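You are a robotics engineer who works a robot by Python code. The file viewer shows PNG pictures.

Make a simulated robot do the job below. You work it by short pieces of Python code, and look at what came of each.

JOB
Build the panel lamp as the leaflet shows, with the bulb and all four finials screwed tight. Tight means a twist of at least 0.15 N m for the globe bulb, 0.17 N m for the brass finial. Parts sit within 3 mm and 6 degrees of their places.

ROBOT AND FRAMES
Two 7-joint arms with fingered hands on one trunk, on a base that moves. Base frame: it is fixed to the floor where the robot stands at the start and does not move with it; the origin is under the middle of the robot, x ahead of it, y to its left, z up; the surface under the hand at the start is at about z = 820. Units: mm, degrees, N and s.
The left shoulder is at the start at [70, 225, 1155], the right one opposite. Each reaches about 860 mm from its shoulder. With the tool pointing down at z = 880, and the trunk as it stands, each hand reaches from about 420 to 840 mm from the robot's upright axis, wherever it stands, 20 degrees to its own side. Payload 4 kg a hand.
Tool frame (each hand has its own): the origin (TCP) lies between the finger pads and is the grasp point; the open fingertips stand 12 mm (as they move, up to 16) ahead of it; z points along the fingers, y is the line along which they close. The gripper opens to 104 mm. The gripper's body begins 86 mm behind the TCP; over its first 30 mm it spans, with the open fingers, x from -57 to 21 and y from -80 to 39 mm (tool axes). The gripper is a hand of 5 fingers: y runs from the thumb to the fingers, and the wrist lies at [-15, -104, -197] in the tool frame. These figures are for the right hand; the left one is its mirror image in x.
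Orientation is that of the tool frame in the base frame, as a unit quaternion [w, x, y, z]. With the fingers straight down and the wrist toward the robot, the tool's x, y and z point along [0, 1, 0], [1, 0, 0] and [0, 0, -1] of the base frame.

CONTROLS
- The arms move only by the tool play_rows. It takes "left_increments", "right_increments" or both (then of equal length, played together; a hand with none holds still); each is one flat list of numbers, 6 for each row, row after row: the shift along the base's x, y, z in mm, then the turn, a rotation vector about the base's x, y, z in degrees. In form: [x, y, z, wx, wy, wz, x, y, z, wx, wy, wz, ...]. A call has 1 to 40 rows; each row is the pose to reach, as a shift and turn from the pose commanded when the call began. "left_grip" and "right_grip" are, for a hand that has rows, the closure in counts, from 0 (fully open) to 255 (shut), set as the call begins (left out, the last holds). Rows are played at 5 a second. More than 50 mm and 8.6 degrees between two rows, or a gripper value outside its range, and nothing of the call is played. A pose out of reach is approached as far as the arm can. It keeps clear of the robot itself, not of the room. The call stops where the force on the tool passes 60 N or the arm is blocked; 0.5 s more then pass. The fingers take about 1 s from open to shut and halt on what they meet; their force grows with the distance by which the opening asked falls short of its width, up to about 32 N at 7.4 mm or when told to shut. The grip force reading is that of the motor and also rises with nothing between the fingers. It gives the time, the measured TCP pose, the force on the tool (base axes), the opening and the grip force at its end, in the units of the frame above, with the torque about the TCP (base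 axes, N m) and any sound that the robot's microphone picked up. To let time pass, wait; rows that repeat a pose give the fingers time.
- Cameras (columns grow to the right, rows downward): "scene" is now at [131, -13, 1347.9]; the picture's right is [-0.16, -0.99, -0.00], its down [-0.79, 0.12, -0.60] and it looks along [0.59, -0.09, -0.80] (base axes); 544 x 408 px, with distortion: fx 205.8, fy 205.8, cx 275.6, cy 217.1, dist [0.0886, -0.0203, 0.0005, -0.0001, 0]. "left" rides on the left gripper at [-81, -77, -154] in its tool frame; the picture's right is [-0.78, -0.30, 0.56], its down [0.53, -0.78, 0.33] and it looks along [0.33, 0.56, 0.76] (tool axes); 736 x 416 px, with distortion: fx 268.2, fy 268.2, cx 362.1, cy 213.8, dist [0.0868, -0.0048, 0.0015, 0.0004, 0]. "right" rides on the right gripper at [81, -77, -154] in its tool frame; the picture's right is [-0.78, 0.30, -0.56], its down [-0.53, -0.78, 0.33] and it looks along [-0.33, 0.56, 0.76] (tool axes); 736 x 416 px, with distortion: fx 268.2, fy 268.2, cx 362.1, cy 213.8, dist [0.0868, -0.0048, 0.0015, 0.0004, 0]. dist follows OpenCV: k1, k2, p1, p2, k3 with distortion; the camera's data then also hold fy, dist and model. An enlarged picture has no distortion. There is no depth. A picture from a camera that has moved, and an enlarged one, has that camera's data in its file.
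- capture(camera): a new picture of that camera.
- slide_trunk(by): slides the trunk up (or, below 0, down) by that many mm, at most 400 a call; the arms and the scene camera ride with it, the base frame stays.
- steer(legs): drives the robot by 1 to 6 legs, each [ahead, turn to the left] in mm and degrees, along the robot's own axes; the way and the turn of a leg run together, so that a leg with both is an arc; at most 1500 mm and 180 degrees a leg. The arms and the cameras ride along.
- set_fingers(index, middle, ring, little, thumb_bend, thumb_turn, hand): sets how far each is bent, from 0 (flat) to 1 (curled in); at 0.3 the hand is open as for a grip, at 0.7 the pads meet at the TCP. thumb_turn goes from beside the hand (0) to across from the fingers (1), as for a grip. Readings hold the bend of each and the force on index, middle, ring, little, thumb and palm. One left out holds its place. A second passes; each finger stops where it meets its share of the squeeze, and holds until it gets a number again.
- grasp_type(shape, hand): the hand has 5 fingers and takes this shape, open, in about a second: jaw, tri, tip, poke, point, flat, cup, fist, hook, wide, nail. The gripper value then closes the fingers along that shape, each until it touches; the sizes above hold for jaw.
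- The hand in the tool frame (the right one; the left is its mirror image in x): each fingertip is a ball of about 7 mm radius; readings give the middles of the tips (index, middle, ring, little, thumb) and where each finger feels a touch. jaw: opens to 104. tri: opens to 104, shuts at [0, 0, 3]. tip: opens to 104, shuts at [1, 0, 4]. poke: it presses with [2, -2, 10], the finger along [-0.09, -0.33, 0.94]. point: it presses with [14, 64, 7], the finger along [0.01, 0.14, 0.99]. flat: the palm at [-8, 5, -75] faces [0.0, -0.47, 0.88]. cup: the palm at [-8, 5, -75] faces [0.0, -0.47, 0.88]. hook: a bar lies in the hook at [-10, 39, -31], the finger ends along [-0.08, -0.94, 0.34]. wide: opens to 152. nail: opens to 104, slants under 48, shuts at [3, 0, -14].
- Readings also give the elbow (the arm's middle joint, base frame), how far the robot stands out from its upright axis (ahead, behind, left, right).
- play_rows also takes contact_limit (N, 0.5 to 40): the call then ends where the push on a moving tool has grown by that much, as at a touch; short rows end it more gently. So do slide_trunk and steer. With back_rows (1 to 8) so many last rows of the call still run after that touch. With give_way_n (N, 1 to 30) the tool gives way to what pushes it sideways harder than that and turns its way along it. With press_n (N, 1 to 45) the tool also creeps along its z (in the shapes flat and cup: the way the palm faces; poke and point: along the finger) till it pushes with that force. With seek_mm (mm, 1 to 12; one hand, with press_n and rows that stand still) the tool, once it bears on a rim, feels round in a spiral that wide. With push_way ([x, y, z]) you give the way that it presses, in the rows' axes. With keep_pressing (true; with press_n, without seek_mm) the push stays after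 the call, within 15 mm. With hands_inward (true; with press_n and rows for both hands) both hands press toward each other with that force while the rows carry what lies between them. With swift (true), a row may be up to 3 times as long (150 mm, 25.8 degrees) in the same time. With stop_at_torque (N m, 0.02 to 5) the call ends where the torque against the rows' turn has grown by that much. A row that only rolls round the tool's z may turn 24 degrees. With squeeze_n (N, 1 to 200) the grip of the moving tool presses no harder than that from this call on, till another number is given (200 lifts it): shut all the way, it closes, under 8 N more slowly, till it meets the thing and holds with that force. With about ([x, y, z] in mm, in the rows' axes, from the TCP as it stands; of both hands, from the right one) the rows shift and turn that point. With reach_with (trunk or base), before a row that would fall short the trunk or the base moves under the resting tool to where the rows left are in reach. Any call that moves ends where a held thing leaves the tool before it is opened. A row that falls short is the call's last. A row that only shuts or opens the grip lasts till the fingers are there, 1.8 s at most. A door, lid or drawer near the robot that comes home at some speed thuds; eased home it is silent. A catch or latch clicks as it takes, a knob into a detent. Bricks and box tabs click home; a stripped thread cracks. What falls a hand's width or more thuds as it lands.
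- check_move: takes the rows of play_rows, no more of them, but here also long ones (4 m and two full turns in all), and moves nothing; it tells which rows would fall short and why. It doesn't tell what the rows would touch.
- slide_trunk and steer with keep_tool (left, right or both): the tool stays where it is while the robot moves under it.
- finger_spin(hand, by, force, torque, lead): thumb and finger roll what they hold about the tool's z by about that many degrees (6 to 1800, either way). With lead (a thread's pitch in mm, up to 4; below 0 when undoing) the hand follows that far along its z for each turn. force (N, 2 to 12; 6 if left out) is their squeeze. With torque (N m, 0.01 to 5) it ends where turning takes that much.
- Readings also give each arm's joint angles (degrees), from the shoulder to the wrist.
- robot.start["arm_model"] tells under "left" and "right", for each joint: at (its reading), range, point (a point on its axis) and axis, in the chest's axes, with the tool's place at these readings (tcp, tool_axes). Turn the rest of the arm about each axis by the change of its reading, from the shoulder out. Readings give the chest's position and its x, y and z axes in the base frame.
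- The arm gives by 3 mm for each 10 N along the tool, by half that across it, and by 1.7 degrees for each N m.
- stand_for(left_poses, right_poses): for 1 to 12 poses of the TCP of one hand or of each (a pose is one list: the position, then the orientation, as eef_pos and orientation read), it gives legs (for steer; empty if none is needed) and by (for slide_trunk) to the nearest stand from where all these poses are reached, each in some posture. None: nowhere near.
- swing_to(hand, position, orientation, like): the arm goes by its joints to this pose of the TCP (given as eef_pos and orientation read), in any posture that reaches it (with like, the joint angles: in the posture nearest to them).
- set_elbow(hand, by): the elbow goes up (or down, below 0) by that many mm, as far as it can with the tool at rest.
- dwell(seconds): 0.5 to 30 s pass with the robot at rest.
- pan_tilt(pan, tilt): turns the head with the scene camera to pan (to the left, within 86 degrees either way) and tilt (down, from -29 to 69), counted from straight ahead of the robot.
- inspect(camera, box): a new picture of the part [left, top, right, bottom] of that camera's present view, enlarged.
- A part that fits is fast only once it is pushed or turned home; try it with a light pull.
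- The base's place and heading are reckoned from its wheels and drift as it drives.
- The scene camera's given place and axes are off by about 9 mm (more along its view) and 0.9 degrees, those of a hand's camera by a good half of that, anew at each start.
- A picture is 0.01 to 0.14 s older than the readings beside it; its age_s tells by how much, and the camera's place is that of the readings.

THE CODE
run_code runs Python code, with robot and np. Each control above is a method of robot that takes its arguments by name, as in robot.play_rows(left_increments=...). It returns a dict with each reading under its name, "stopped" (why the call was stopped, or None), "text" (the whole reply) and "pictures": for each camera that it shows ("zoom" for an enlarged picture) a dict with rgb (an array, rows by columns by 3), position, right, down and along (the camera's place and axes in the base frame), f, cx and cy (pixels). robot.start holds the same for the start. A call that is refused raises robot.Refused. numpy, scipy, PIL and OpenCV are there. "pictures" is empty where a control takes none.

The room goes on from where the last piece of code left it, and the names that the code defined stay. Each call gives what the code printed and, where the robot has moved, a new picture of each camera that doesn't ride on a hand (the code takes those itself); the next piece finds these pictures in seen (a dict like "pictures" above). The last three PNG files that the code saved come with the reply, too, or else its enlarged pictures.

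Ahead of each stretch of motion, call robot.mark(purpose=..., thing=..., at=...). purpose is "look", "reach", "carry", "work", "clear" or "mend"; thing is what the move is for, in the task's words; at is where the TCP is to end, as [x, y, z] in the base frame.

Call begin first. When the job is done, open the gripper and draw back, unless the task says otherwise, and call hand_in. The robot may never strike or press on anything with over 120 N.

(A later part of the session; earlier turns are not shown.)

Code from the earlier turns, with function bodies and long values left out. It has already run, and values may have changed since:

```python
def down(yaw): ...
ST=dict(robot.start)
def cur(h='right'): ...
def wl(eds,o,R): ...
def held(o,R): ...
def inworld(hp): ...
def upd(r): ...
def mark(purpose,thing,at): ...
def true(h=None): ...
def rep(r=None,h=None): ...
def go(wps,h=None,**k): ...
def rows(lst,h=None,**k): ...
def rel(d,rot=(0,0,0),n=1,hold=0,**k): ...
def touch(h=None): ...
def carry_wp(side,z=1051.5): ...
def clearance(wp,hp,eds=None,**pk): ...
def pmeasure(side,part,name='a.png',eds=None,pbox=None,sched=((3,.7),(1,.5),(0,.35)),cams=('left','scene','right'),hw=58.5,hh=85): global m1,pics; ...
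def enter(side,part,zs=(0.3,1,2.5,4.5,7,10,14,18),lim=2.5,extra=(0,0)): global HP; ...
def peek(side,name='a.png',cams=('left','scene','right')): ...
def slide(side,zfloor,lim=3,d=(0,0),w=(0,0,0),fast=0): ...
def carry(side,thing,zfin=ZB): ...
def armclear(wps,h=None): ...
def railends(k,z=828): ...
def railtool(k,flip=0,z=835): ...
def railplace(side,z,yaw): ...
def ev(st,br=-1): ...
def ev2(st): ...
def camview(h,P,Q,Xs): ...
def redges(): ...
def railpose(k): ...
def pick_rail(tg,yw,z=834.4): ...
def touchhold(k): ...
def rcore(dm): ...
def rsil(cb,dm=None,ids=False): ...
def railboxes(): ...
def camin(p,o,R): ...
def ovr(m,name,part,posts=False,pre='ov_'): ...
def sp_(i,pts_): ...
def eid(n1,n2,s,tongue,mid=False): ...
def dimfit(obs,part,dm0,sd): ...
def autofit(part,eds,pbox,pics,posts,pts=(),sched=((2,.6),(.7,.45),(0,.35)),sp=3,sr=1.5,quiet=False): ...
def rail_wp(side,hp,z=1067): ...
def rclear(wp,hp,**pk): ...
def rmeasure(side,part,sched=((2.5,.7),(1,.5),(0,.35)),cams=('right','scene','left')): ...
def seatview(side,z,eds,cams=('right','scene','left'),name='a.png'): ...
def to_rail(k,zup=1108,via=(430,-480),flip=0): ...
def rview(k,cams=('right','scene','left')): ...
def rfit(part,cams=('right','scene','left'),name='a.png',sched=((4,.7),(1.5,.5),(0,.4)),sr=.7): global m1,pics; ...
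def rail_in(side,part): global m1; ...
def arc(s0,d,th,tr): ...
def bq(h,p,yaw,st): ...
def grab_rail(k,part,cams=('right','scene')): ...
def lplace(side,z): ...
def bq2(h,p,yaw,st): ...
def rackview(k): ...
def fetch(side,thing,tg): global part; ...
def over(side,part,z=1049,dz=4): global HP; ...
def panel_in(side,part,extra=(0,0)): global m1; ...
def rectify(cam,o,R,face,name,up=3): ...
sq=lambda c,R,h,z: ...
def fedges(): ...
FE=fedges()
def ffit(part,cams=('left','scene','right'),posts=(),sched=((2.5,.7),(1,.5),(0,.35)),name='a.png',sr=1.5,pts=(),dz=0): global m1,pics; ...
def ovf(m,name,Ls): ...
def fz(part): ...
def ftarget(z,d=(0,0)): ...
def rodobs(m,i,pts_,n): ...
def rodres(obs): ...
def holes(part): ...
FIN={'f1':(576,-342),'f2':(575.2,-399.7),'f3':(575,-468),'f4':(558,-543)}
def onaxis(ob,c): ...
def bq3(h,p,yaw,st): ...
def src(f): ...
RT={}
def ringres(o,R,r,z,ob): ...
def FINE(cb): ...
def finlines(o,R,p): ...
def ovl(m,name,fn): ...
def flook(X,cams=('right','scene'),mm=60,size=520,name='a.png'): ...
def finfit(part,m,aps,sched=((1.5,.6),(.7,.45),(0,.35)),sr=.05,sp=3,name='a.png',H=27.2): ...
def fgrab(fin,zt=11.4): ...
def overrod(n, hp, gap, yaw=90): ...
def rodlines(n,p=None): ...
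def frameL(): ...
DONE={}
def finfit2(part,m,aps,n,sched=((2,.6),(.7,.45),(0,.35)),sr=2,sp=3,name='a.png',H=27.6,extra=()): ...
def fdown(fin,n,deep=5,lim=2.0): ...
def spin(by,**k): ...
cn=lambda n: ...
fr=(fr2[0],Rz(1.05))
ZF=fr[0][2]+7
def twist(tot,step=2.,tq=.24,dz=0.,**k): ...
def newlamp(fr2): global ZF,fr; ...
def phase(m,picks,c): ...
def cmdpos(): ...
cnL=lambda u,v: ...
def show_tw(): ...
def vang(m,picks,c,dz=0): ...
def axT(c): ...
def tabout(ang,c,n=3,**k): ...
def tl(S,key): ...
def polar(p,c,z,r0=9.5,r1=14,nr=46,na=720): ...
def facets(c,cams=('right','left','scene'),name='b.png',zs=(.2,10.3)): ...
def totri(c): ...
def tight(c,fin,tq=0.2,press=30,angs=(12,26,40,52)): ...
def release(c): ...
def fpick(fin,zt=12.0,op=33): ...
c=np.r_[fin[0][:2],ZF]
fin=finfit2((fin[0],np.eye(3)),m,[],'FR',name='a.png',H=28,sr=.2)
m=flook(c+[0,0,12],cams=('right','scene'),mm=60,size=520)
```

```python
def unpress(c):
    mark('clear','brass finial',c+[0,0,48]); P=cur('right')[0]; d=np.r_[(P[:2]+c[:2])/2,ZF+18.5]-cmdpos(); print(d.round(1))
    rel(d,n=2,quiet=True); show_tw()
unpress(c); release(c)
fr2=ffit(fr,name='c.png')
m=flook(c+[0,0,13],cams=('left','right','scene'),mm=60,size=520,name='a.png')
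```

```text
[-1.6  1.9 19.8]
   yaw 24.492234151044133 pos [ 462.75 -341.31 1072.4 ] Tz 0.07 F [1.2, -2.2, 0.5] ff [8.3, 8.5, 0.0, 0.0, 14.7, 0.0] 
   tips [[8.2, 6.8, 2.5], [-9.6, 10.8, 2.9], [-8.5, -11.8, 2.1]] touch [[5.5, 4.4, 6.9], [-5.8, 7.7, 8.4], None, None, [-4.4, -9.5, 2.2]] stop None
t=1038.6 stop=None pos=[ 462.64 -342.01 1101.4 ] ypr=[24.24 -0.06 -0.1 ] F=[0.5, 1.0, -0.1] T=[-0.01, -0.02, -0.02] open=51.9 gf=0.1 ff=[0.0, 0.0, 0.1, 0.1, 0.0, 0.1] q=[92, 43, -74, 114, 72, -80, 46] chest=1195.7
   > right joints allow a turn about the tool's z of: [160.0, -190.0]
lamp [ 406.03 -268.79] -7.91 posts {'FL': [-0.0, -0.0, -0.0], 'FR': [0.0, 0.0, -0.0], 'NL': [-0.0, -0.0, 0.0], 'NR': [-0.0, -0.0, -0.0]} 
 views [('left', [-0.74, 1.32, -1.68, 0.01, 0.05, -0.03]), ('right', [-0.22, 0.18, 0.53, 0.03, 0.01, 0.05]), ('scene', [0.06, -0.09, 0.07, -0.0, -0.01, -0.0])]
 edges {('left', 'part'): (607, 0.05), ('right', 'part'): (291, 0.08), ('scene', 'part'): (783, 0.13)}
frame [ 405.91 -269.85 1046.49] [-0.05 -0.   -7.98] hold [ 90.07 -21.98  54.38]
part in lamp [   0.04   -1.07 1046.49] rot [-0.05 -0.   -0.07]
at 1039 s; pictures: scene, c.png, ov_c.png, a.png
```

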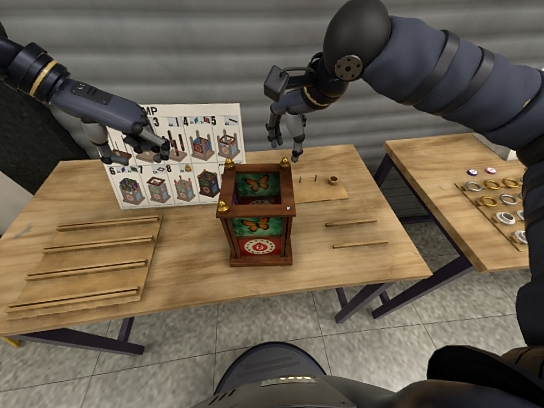

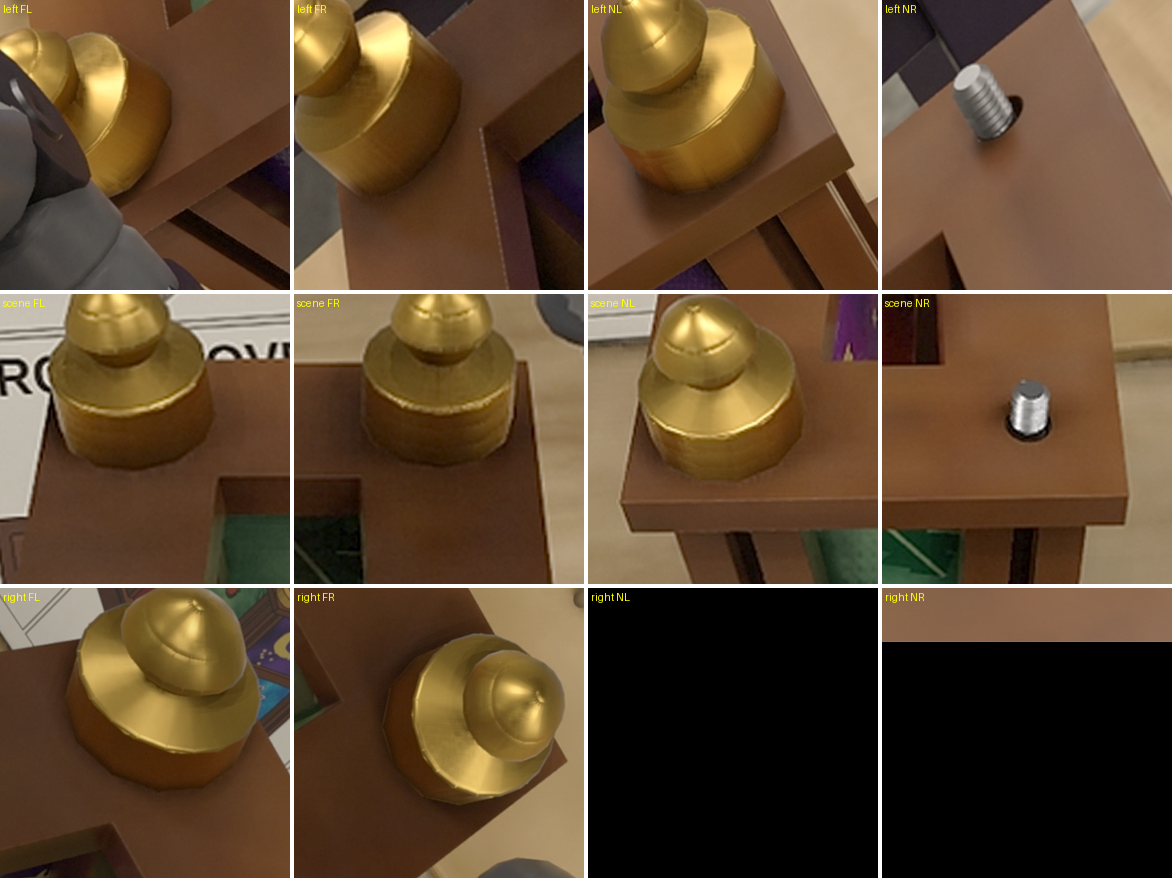

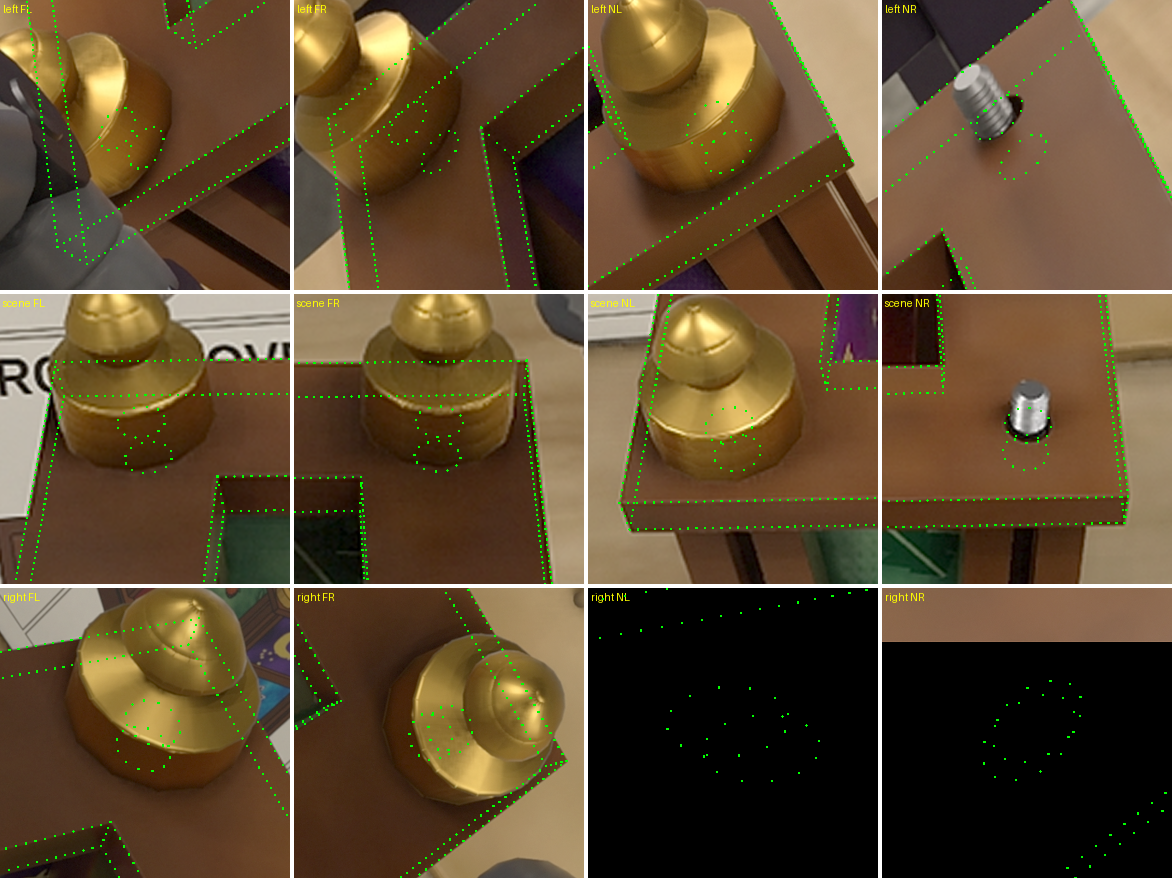

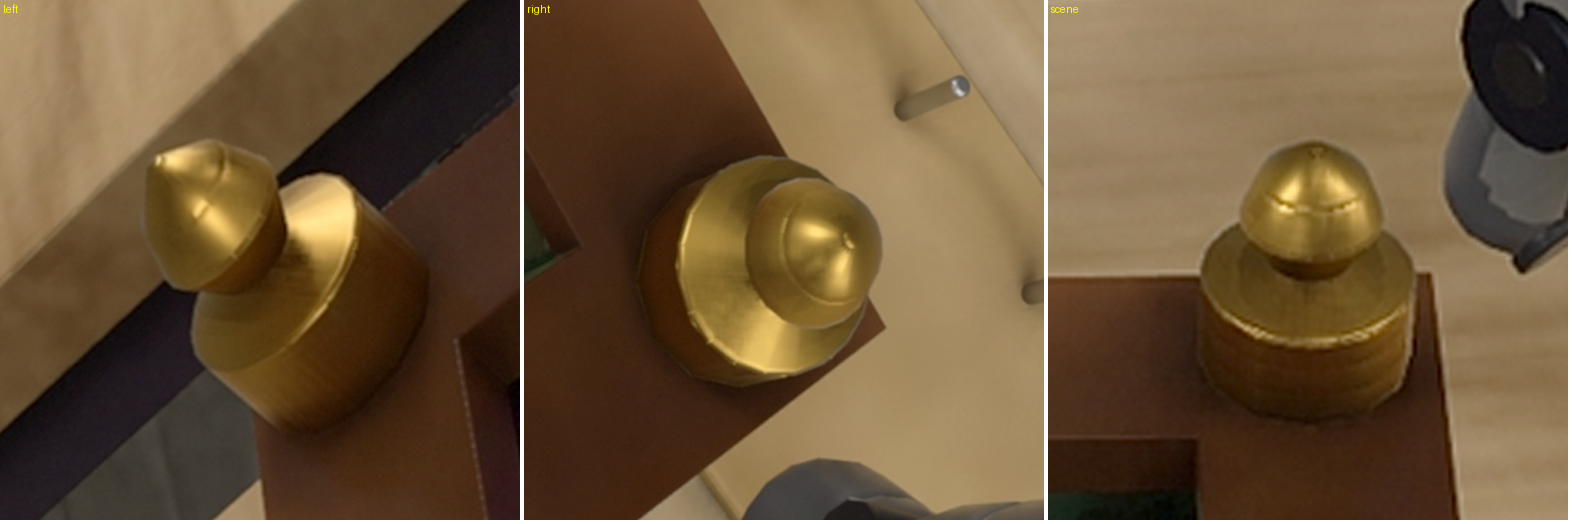

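```python
DONE['FR']=c.copy(); newlamp(fr2)
f1=np.r_[FIN['f1'][:2],829.]
P=cmdpos()
wps=[(c+[14,-2,64],down(34)),(np.array([560,-350,1122.]),down(85)),(np.array([578,-344,1020.]),down(100)),(f1+[0,0,50],down(100))]
go(wps,check=True,base=(P,cur('right')[1])); armclear(wps[:2]); armclear(wps[:3]); a=armclear(wps); b=armclear(wps+[(f1+[0,0,12],down(100))])
if min(a[0],b[0])>125 and min(a[1],b[1])>100:
    mark('reach','brass finial',f1+[0,0,12])
    go(wps,base=(P,cur('right')[1]))
    upd(robot.grasp_type(shape='tip',hand='right')); rep()
    m=flook(f1+[0,0,12],cams=('right','left'),mm=60,size=520)
    ovl(m,'a.png',lambda p:finlines(f1,np.eye(3),p))
```

```text
17 rows: every row is in reach
right fingertips at the last pose, as now bent (base frame): [[564.0, -299.0, 875.0], [582.0, -296.0, 875.0], [605.0, -333.0, 934.0], [616.0, -331.0, 941.0], [585.0, -364.0, 876.0]]
q [ 91.  26. -66.  62. 107. -87. -47.] wrist [ 566. -455. 1319.] elbow [ 312. -596. 1208.] forearm axis to rod tips {'FL': 360, 'FR': 273, 'NL': 397, 'NR': 297} camera {'FL': 298, 'FR': 229, 'NL': 334, 'NR': 274}
q [ 84.  19. -68.  47. 107. -90. -72.] wrist [ 611. -444. 1217.] elbow [ 325. -556. 1168.] forearm axis to rod tips {'FL': 301, 'FR': 203, 'NL': 351, 'NR': 244} camera {'FL': 250, 'FR': 154, 'NL': 309, 'NR': 238}
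q [ 72.  17. -70.  42. 104. -80. -82.] wrist [ 609. -442. 1076.] elbow [ 316. -543. 1103.] forearm axis to rod tips {'FL': 259, 'FR': 145, 'NL': 319, 'NR': 204} camera {'FL': 223, 'FR': 106, 'NL': 287, 'NR': 209}
q [ 69.  14. -70.  36. 104. -78. -87.] wrist [ 609. -442. 1038.] elbow [ 315. -529. 1088.] forearm axis to rod tips {'FL': 257, 'FR': 138, 'NL': 310, 'NR': 192} camera {'FL': 231, 'FR': 122, 'NL': 293, 'NR': 218}
t=1042.5 stop=None pos=[ 577.15 -342.35  878.7 ] ypr=[100.     0.02  -0.23] F=[0.6, -0.3, -0.4] T=[0.0, 0.01, -0.01] open=51.9 gf=0.1 ff=[0.0, 0.0, 0.0, 0.0, 0.0, 0.1] q=[72, 17, -69, 42, 103, -80, -82] chest=1195.3
   > right joints allow a turn about the tool's z of: [200.0, -10.0]
t=1043.4 stop=None pos=[ 577.24 -342.45  879.2 ] ypr=[100.     0.02  -0.23] F=[0.3, -0.3, -0.3] T=[0.02, 0.01, 0.0] open=98.2 gf=0.1 ff=[0.1, 0.1, 0.1, 0.1, 0.0, 0.1] q=[72, 17, -69, 42, 103, -80, -82] chest=1195.3
at 1043 s; pictures: scene, a.png, ov_a.png
```

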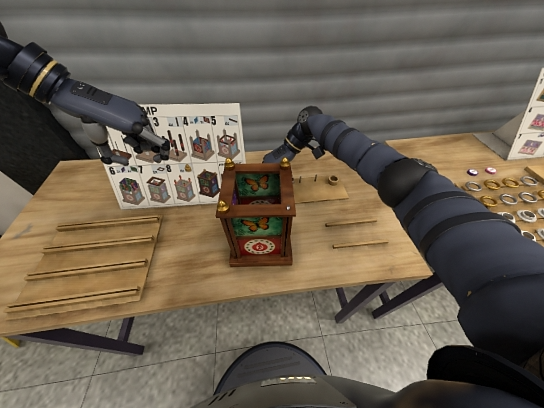

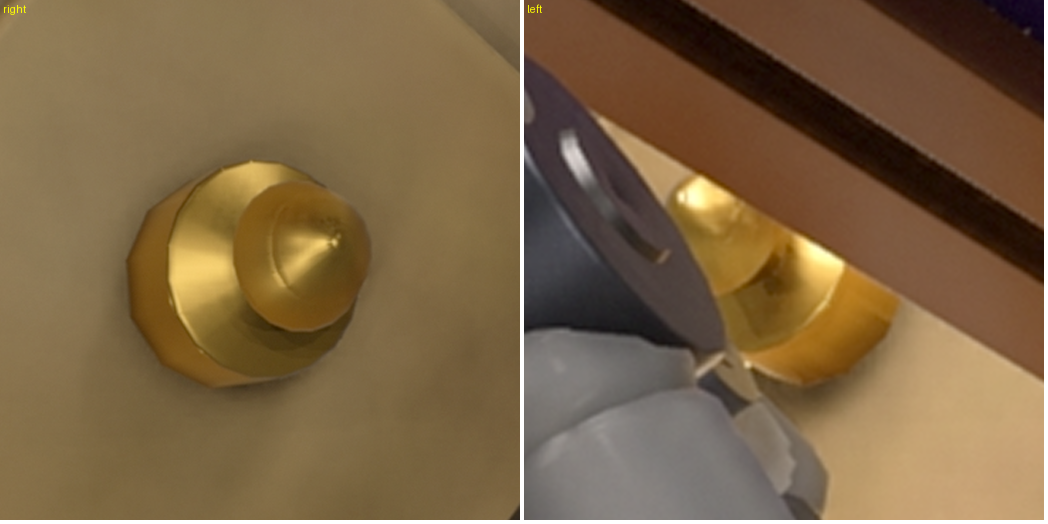

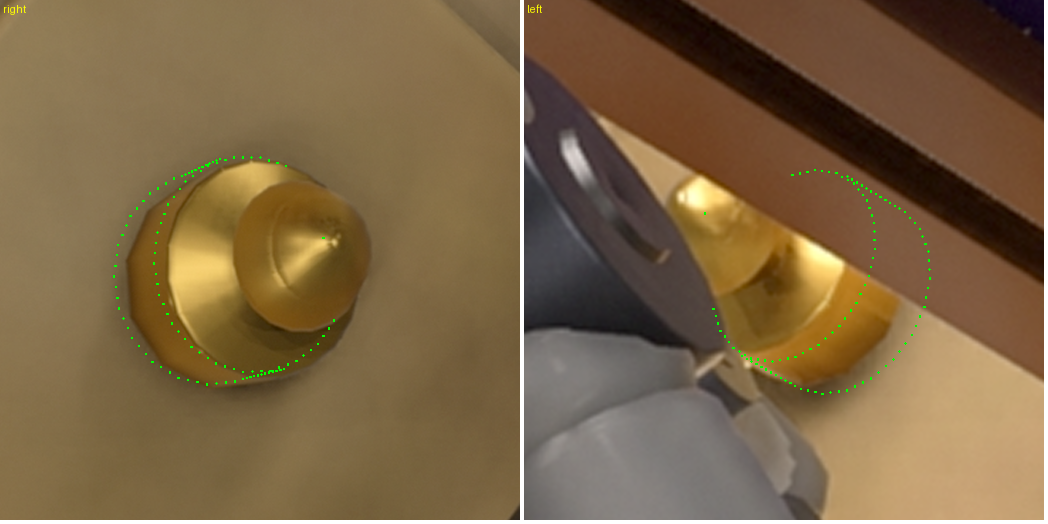

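```python
fin=finfit((f1,np.eye(3)),m[:1],[(0,(337,240))],sp=.3,H=27.6); print(cmdpos()-true()[0])
fpick(fin,op=34)
m=flook(fin[0]+[0,0,12],cams=('right',),mm=60,size=520,name='a.png')
fin=finfit(fin,m,[],sp=.3,sched=((2.5,.8),(1,.5),(0,.35)),H=27.6)
```

```text
lamp [ 406.22 -268.89] -7.89 posts {'FL': [-0.0, -0.0, -0.0], 'FR': [0.0, 0.0, -0.0], 'NL': [-0.0, -0.0, 0.0], 'NR': [-0.0, -0.0, -0.0]} 
 views [('right', [-1.04, -0.36, 0.09, -0.01, 0.02, 0.0])]
 pts res [0.31]
 edges {('right', 'part'): (100, 0.14)}
finial [ 576.53 -342.56  828.99] axis [-0. -0.  1.] in tool [-0.24  0.11 51.27] axis [-0.  0. -1.] TCP [ 576.1  -342.81  880.27]
[ 0.15  0.09 -1.16]
move [  0.21   0.68 -38.69]
t=1046.6 stop=None pos=[ 575.56 -341.33  839.7 ] ypr=[100.     0.02  -0.23] F=[0.1, 0.1, 0.4] T=[0.0, 0.02, -0.02] open=36.1 gf=0.0 ff=[0.0, 0.0, 0.0, 0.0, 0.0, 0.0] q=[69, 14, -68, 36, 102, -78, -87] chest=1195.3
   > right joints allow a turn about the tool's z of: [200.0, -10.0]
['right_fingertips: [[1.1, 23.8, 3.7], [-8.5, -4.0, -47.3], [-24.6, -7.1, -55.2], [-36.8, -7.8, -61.2], [0.3, -23.9, 2.3]]']
lamp [ 406.22 -268.89] -7.89 posts {'FL': [-0.0, -0.0, -0.0], 'FR': [0.0, 0.0, -0.0], 'NL': [-0.0, -0.0, 0.0], 'NR': [-0.0, -0.0, -0.0]} 
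 views [('right', [0.61, -0.2, 0.32, -0.0, -0.01, 0.0])]
 edges {('right', 'part'): (88, 0.11)}
finial [ 576.33 -342.51  828.93] axis [-0. -0.  1.] in tool [ 0.34 -0.48 12.14] axis [-0.  0. -1.] TCP [ 576.54 -342.    841.07]
at 1047 s; pictures: scene, a.png, ov_a.png
```

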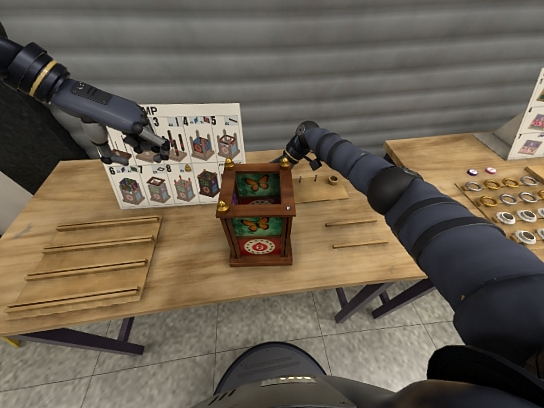

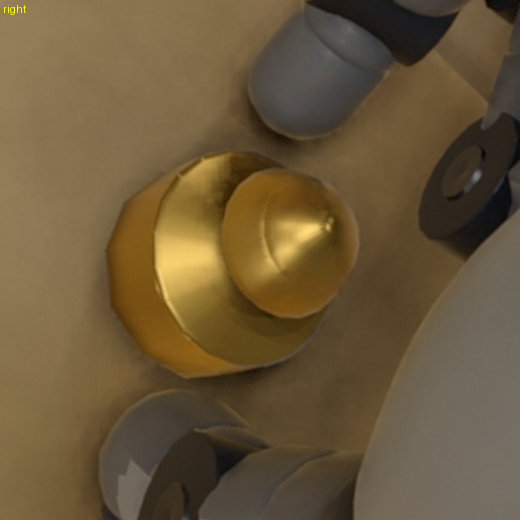

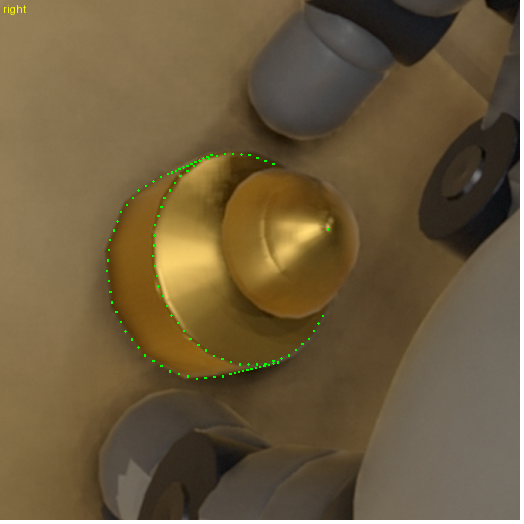

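```python
rows([[0,0,-0.4]]*2,grip=255,squeeze_n=6); touch()
m=flook(fin[0]+[0,0,12],cams=('right',),mm=60,size=520,name='a.png')
fin=finfit(fin,m,[],sp=1,sched=((2.5,.8),(1,.5),(0,.35)),H=27.6,sr=1)
hp=held(*fin); yw=90
wps=[(true()[0]+[0,-1,70],down(100)),(np.array([574,-350,1070.]),down(98)),(np.array([520,-352,1128.]),down(94)),(np.array([390,-336,1124.]),down(90)),(overrod('NR',hp,34,yw)[0]+[2,-1,0],down(yw)),overrod('NR',hp,8,yw)]
go(wps,check=True); armclear(wps)
for y2 in(60,30): armclear(wps+[(np.r_[RT['NR'][:2],ZF+18],down(90)),(np.r_[RT['NR'][:2],ZF+18],down(y2))])
```

```text
t=1048.1 stop=None pos=[ 575.56 -341.53  839.6 ] ypr=[100.     0.02  -0.23] F=[-0.8, -0.4, 0.0] T=[0.0, 0.05, 0.02] open=22.9 gf=5.6 ff=[4.4, 0.0, 0.0, 0.0, 4.3, 0.1] q=[69, 14, -68, 36, 102, -78, -87] chest=1195.3
   > right joints allow a turn about the tool's z of: [200.0, -10.0]
['right_fingertips: [[0.7, 16.3, 3.9], [-9.0, -2.9, -51.1], [-24.2, -7.2, -59.1], [-35.4, -8.0, -65.3], [-0.4, -16.5, 2.1]]', 'right_touch: [[0.6, 11.4, 2.3], -, -, -, [1.1, -10.9, 1.2]]']
lamp [ 406.22 -268.89] -7.89 posts {'FL': [-0.0, -0.0, -0.0], 'FR': [0.0, 0.0, -0.0], 'NL': [-0.0, -0.0, 0.0], 'NR': [-0.0, -0.0, -0.0]} 
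 views [('right', [0.11, -0.15, 0.03, -0.0, 0.0, 0.0])]
 edges {('right', 'part'): (64, 0.07)}
finial [ 575.39 -341.65  828.92] axis [-0.01 -0.    1.  ] in tool [ 0.61  0.61 11.7 ] axis [ 0.01  0.   -1.  ] TCP [ 576.06 -342.16  840.63]
15 rows: every row is in reach
right fingertips at the last pose, as now bent (base frame): [[336.0, -299.0, 1077.0], [346.0, -318.0, 1131.0], [362.0, -322.0, 1139.0], [373.0, -323.0, 1145.0], [336.0, -332.0, 1078.0]]
q [ 80.  47. -61. 121. 106. -76. -17.] wrist [ 349. -429. 1278.] elbow [ 241. -697. 1163.] forearm axis to rod tips {'FL': 333, 'FR': 260, 'NL': 319, 'NR': 241} camera {'FL': 343, 'FR': 278, 'NL': 287, 'NR': 207}
q [ 82.  51. -65. 132.  86. -72.  21.] wrist [ 294. -422. 1269.] elbow [ 227. -711. 1174.] forearm axis to rod tips {'FL': 348, 'FR': 279, 'NL': 313, 'NR': 233} camera {'FL': 333, 'FR': 289, 'NL': 259, 'NR': 199}
q [ 87.  46. -69. 139.  70. -86.  61.] wrist [ 250. -389. 1269.] elbow [ 249. -691. 1191.] forearm axis to rod tips {'FL': 356, 'FR': 300, 'NL': 301, 'NR': 233} camera {'FL': 313, 'FR': 292, 'NL': 228, 'NR': 199}
at 1048 s; pictures: scene, a.png, ov_a.png
```

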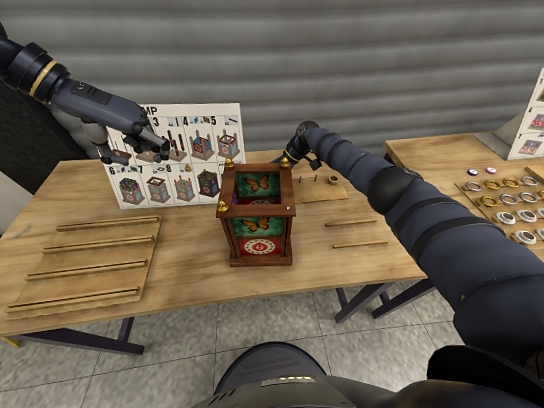

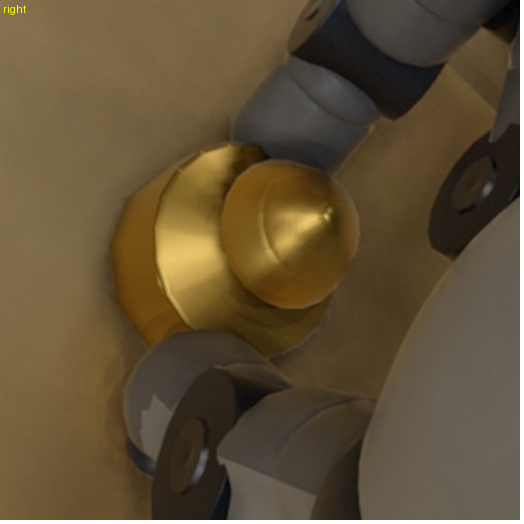

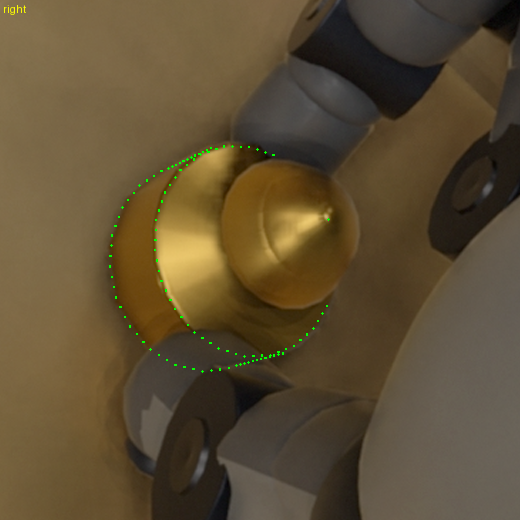

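```python
yw=100
wps=[(true()[0]+[0,-1,70],down(100)),(np.array([574,-350,1070.]),down(100)),(np.array([520,-352,1128.]),down(100)),(np.array([390,-336,1124.]),down(100)),(overrod('NR',hp,34,yw)[0]+[2,-1,0],down(yw)),overrod('NR',hp,8,yw)]
mark('carry','brass finial',RT['NR']+[0,0,8])
go(wps,hold=1); touch()
fin=inworld(hp)
m=flook(RT['NR']+[0,0,14],cams=('left','right','scene'),mm=70,size=520,name='a.png')
ovl(m,'a.png',lambda p:finlines(*fin,p)+rodlines('NR')+wl(FE,*fr))
```

```text
t=1051.8 stop=None pos=[ 334.73 -324.81 1080.4 ] ypr=[100.    -0.61   0.41] F=[-0.1, -0.9, -0.6] T=[0.0, 0.02, -0.01] open=22.9 gf=5.8 ff=[4.8, 0.0, 0.0, 0.1, 4.8, 0.0] q=[79, 45, -62, 117, 110, -79, -28] chest=1201.2
   > right joints allow a turn about the tool's z of: [230.0, -160.0]
['right_fingertips: [[1.3, 16.9, 2.6], [-8.0, -2.5, -59.0], [-24.5, -4.2, -66.4], [-36.8, -5.5, -71.4], [0.7, -16.8, 1.3]]', 'right_touch: [[0.8, 11.2, 2.0], -, -, -, [1.5, -11.2, 0.3]]']
at 1052 s; pictures: scene, a.png, ov_a.png
```

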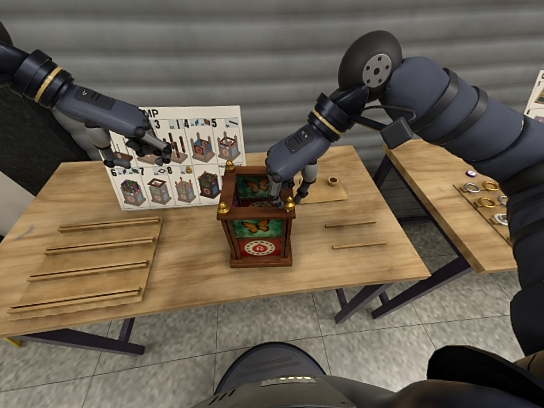

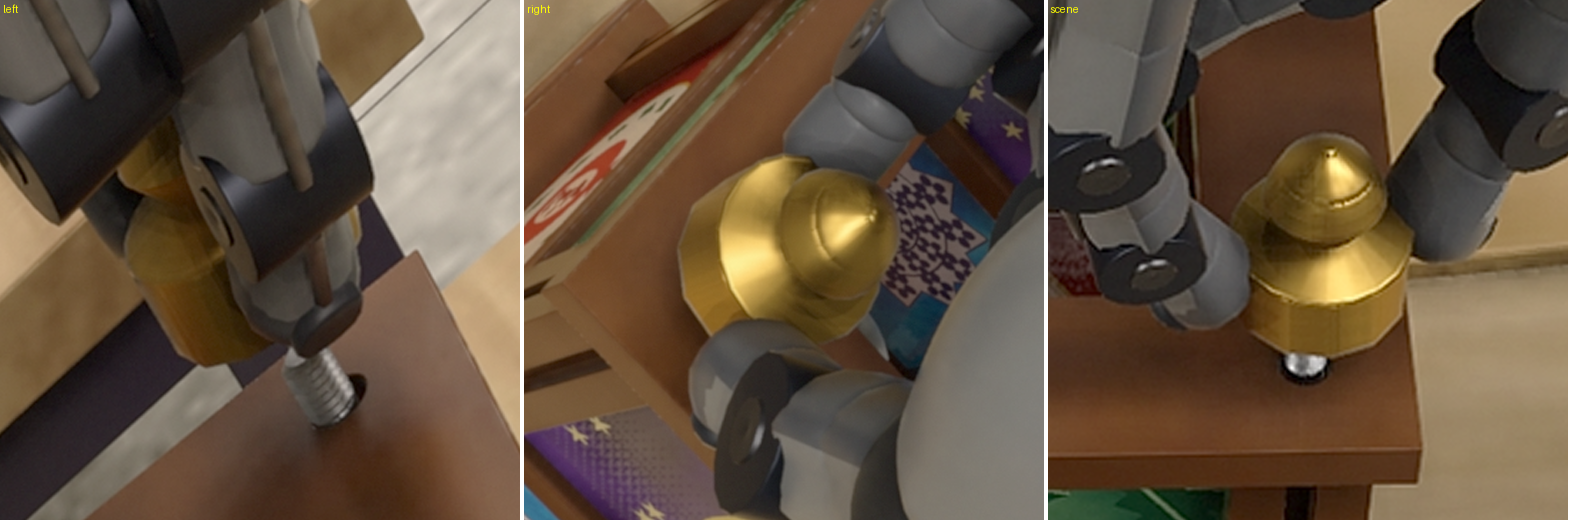

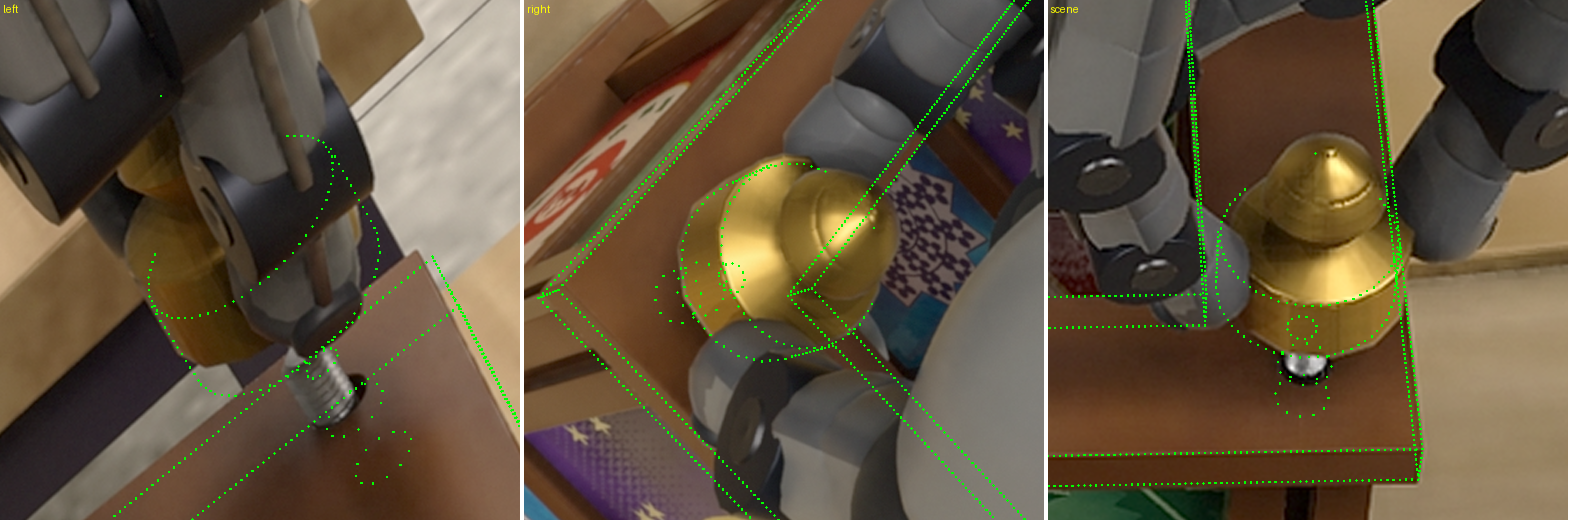

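```python
fin=finfit2(fin,m,[(1,(873,214)),(2,(1331,153))],'NR',name='a.png',H=28,sched=((3.2,.8),(2,.6),(.7,.45),(0,.35)))
```

```text
lamp [ 406.22 -268.89] -7.89 posts {'FL': [-0.0, -0.0, -0.0], 'FR': [0.0, 0.0, -0.0], 'NL': [-0.0, -0.0, 0.0], 'NR': [-0.0, -0.0, -0.0]} 
 views [('left', [-0.65, 1.25, -1.62, 0.02, 0.07, -0.03]), ('right', [0.52, -0.53, -0.92, 0.03, -0.01, 0.04]), ('scene', [0.17, -0.05, 0.05, -0.0, -0.01, 0.0])]
 pts res [0.11 0.18]
 edges {('left', 'part'): (24, 0.07), ('left', 'lamp'): (406, 0.05), ('right', 'part'): (38, 0.16), ('right', 'lamp'): (186, 0.09), ('scene', 'part'): (18, 0.14), ('scene', 'lamp'): (436, 0.14)}
finial [ 332.72 -325.83 1070.13] from rod tip [-0.29 -1.35  9.13] tilt [-3.3  0.5] in tool [ 0.95 -0.11 10.2 ] TCP [ 333.68 -325.5  1080.33]
at 1052 s; pictures: ov_a.png
```

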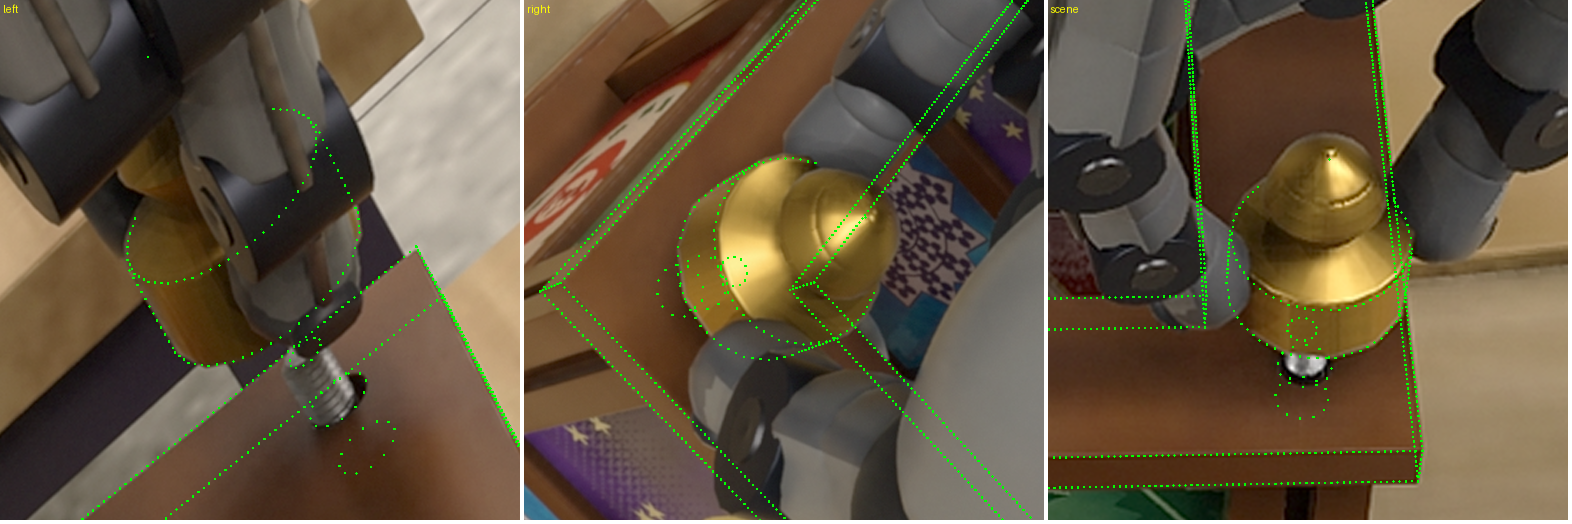

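```python
RT['NR']=RT['NR']+[.2,-.45,0]
hp=held(*fin)
r=fdown(fin,'NR'); fin=inworld(hp); print(fin[0]-RT['NR'])
m=flook(RT['NR']+[0,0,8],cams=('left','right','scene'),mm=60,size=520,name='a.png')
fin=finfit2(fin,m,[],'NR',name='a.png',H=28,sr=1.5); print('gap',fin[0][2]-ZF,cmdpos()-np.r_[RT['NR'][:2],ZF])
```

```text
t=1054.1 stop=stopped in row 9 (right hand): the force on the tool changed by as much as was asked; the commanded pose now lies on the row's line, as far along as the tool got pos=[ 334.95 -323.51 1067.4 ] ypr=[100.11  -0.37   0.31] F=[-0.6, 0.6, -1.8] T=[0.04, 0.01, 0.03] open=23.1 gf=5.7 ff=[4.7, 0.1, 0.0, 0.1, 4.8, 0.0] q=[78, 45, -63, 117, 109, -78, -29] chest=1201.2
   > right joints allow a turn about the tool's z of: [220.0, -160.0]
   > stopped in row 9 (right hand): the force on the tool changed by as much as was asked; the commanded pose now lies on the row's line, as far along as the tool got
['right_fingertips: [[1.3, 16.9, 2.6], [-8.0, -2.5, -59.0], [-24.5, -4.2, -66.4], [-36.8, -5.5, -71.4], [0.7, -16.8, 1.3]]', 'right_touch: [[1.0, 10.9, 2.6], -, -, -, [1.0, -11.0, 1.5]]']
[ 0.3   0.38 -3.13]
lamp [ 406.22 -268.89] -7.89 posts {'FL': [-0.0, -0.0, -0.0], 'FR': [0.0, 0.0, -0.0], 'NL': [-0.0, -0.0, 0.0], 'NR': [-0.0, -0.0, -0.0]} 
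 views [('left', [-0.65, 1.22, -1.78, 0.02, 0.07, -0.03]), ('right', [1.0, 0.26, -0.7, 0.0, -0.02, 0.03]), ('scene', [0.19, -0.1, 0.04, -0.0, -0.01, 0.0])]
 edges {('left', 'part'): (21, 0.06), ('left', 'lamp'): (407, 0.05), ('right', 'part'): (54, 0.08), ('right', 'lamp'): (176, 0.11), ('scene', 'part'): (20, 0.09), ('scene', 'lamp'): (435, 0.15)}
finial [ 333.48 -325.39 1057.93] from rod tip [ 0.27 -0.46 -3.07] tilt [-0.2  1.7] in tool [ 1.55 -0.39 10.13] TCP [ 335.01 -324.69 1068.04]
gap 4.376212778426179 [ 1.35  0.34 14.15]
at 1054 s; pictures: scene, a.png, ov_a.png
```

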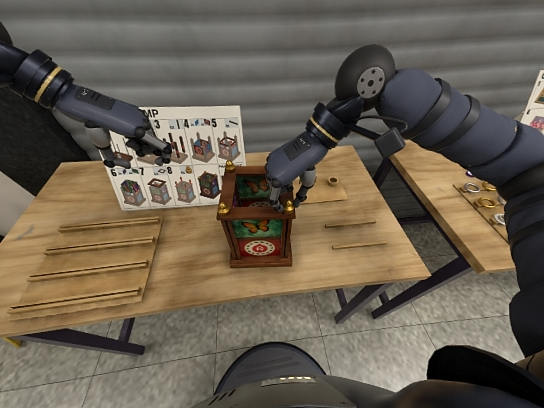

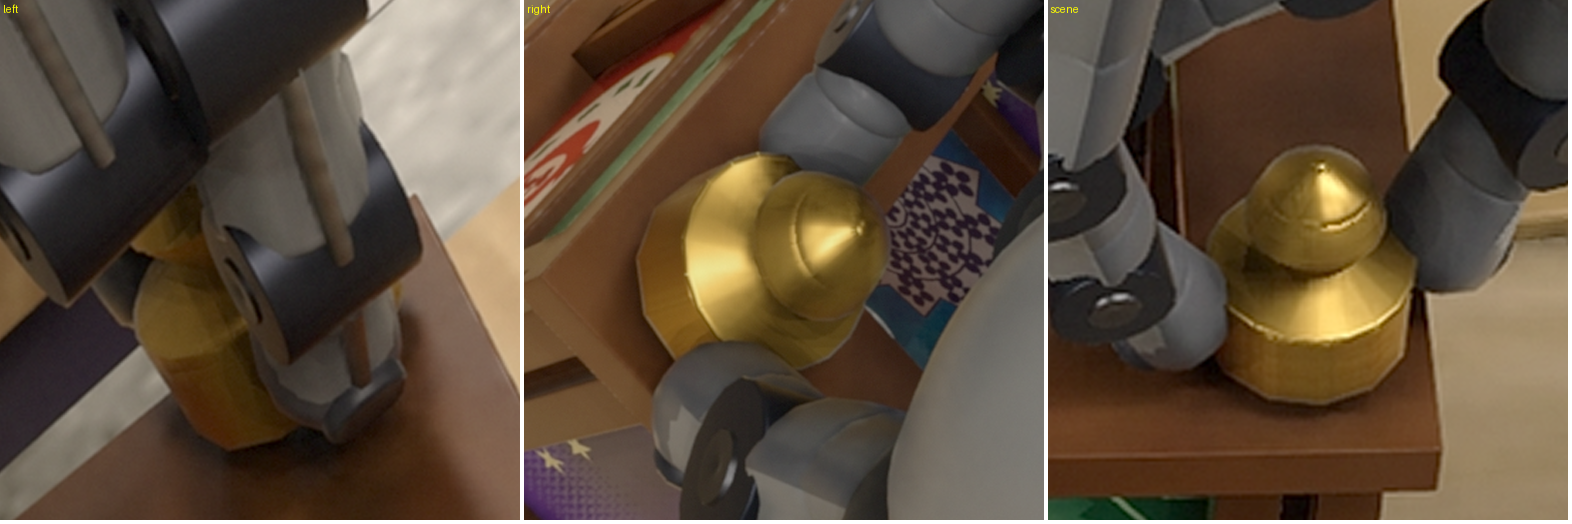

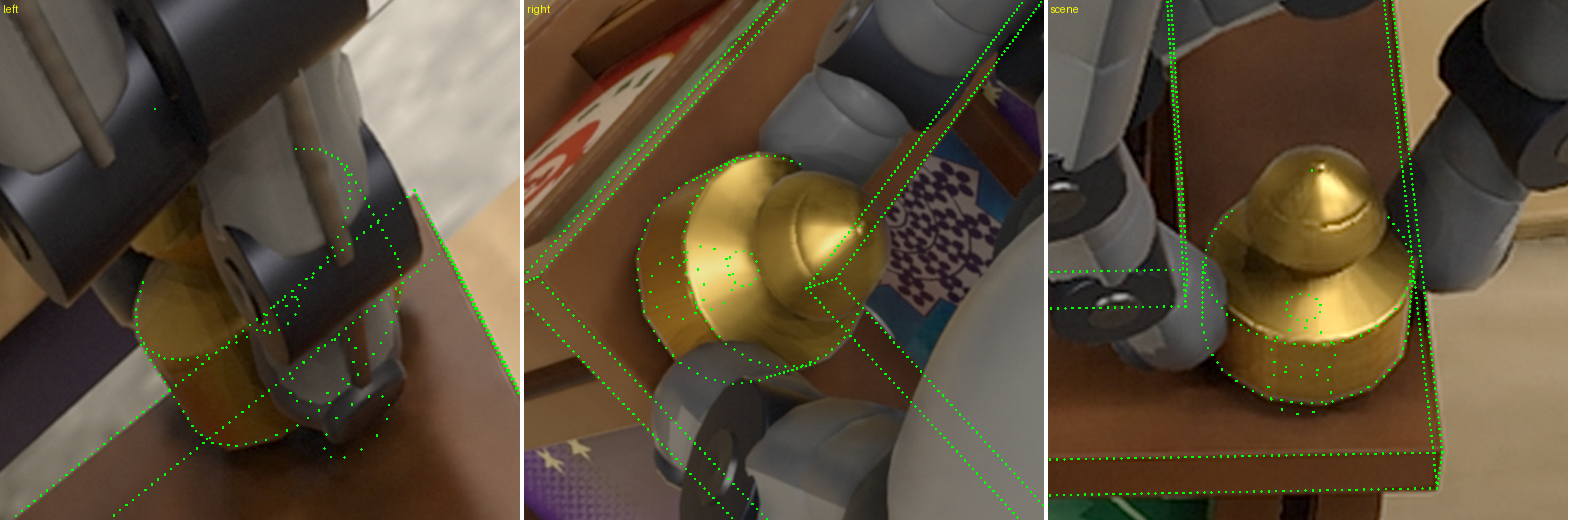

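```python
mark('work','brass finial',np.r_[RT['NR'][:2],ZF+13])
r=spin(1080,force=6,lead=0.35)
m=flook(RT['NR']+[0,0,6],cams=('left','right','scene'),mm=60,size=520,name='a.png')
fin=finfit2((np.r_[fin[0][:2],ZF+1.2],np.eye(3)),m,[],'NR',name='a.png',H=28,sr=.7); print('gap',fin[0][2]-ZF)
```

```text
t=1105.7 stop=None pos=[ 336.54 -324.03 1066.7 ] ypr=[100.    -0.48   0.31] F=[-0.6, -0.7, 0.0] T=[-0.01, 0.03, 0.01] open=28.9 gf=0.0 ff=[0.1, 0.0, 0.0, 0.1, 0.1, 0.0] q=[78, 45, -63, 117, 109, -78, -29] chest=1201.2
   > fingers rolled: 1081.0
   > strokes: 26
['right_fingertips: [[6.5, 20.5, 3.7], [-8.4, -3.0, -52.0], [-25.2, -6.0, -58.7], [-37.4, -7.6, -66.2], [-7.1, -20.1, 1.4]]']
{'fingers rolled': 1081.0, 'strokes': 26} []
lamp [ 406.22 -268.89] -7.89 posts {'FL': [-0.0, -0.0, -0.0], 'FR': [0.0, 0.0, -0.0], 'NL': [-0.0, -0.0, 0.0], 'NR': [-0.0, -0.0, -0.0]} 
 views [('left', [-0.64, 1.25, -1.6, 0.02, 0.07, -0.04]), ('right', [0.37, -1.5, -1.37, 0.01, 0.01, 0.01]), ('scene', [0.17, -0.07, 0.06, -0.0, -0.01, 0.0])]
 edges {('left', 'part'): (28, 0.15), ('left', 'lamp'): (391, 0.05), ('right', 'part'): (85, 0.12), ('right', 'lamp'): (155, 0.1), ('scene', 'part'): (27, 0.14), ('scene', 'lamp'): (428, 0.14)}
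finial [ 333.55 -325.22 1054.41] from rod tip [ 0.34 -0.28 -6.59] tilt [-0.   0.2] in tool [ 1.71 -0.52 12.51] TCP [ 335.21 -324.33 1066.91]
gap 0.8640368659455362
at 1106 s; pictures: scene, a.png, ov_a.png
```

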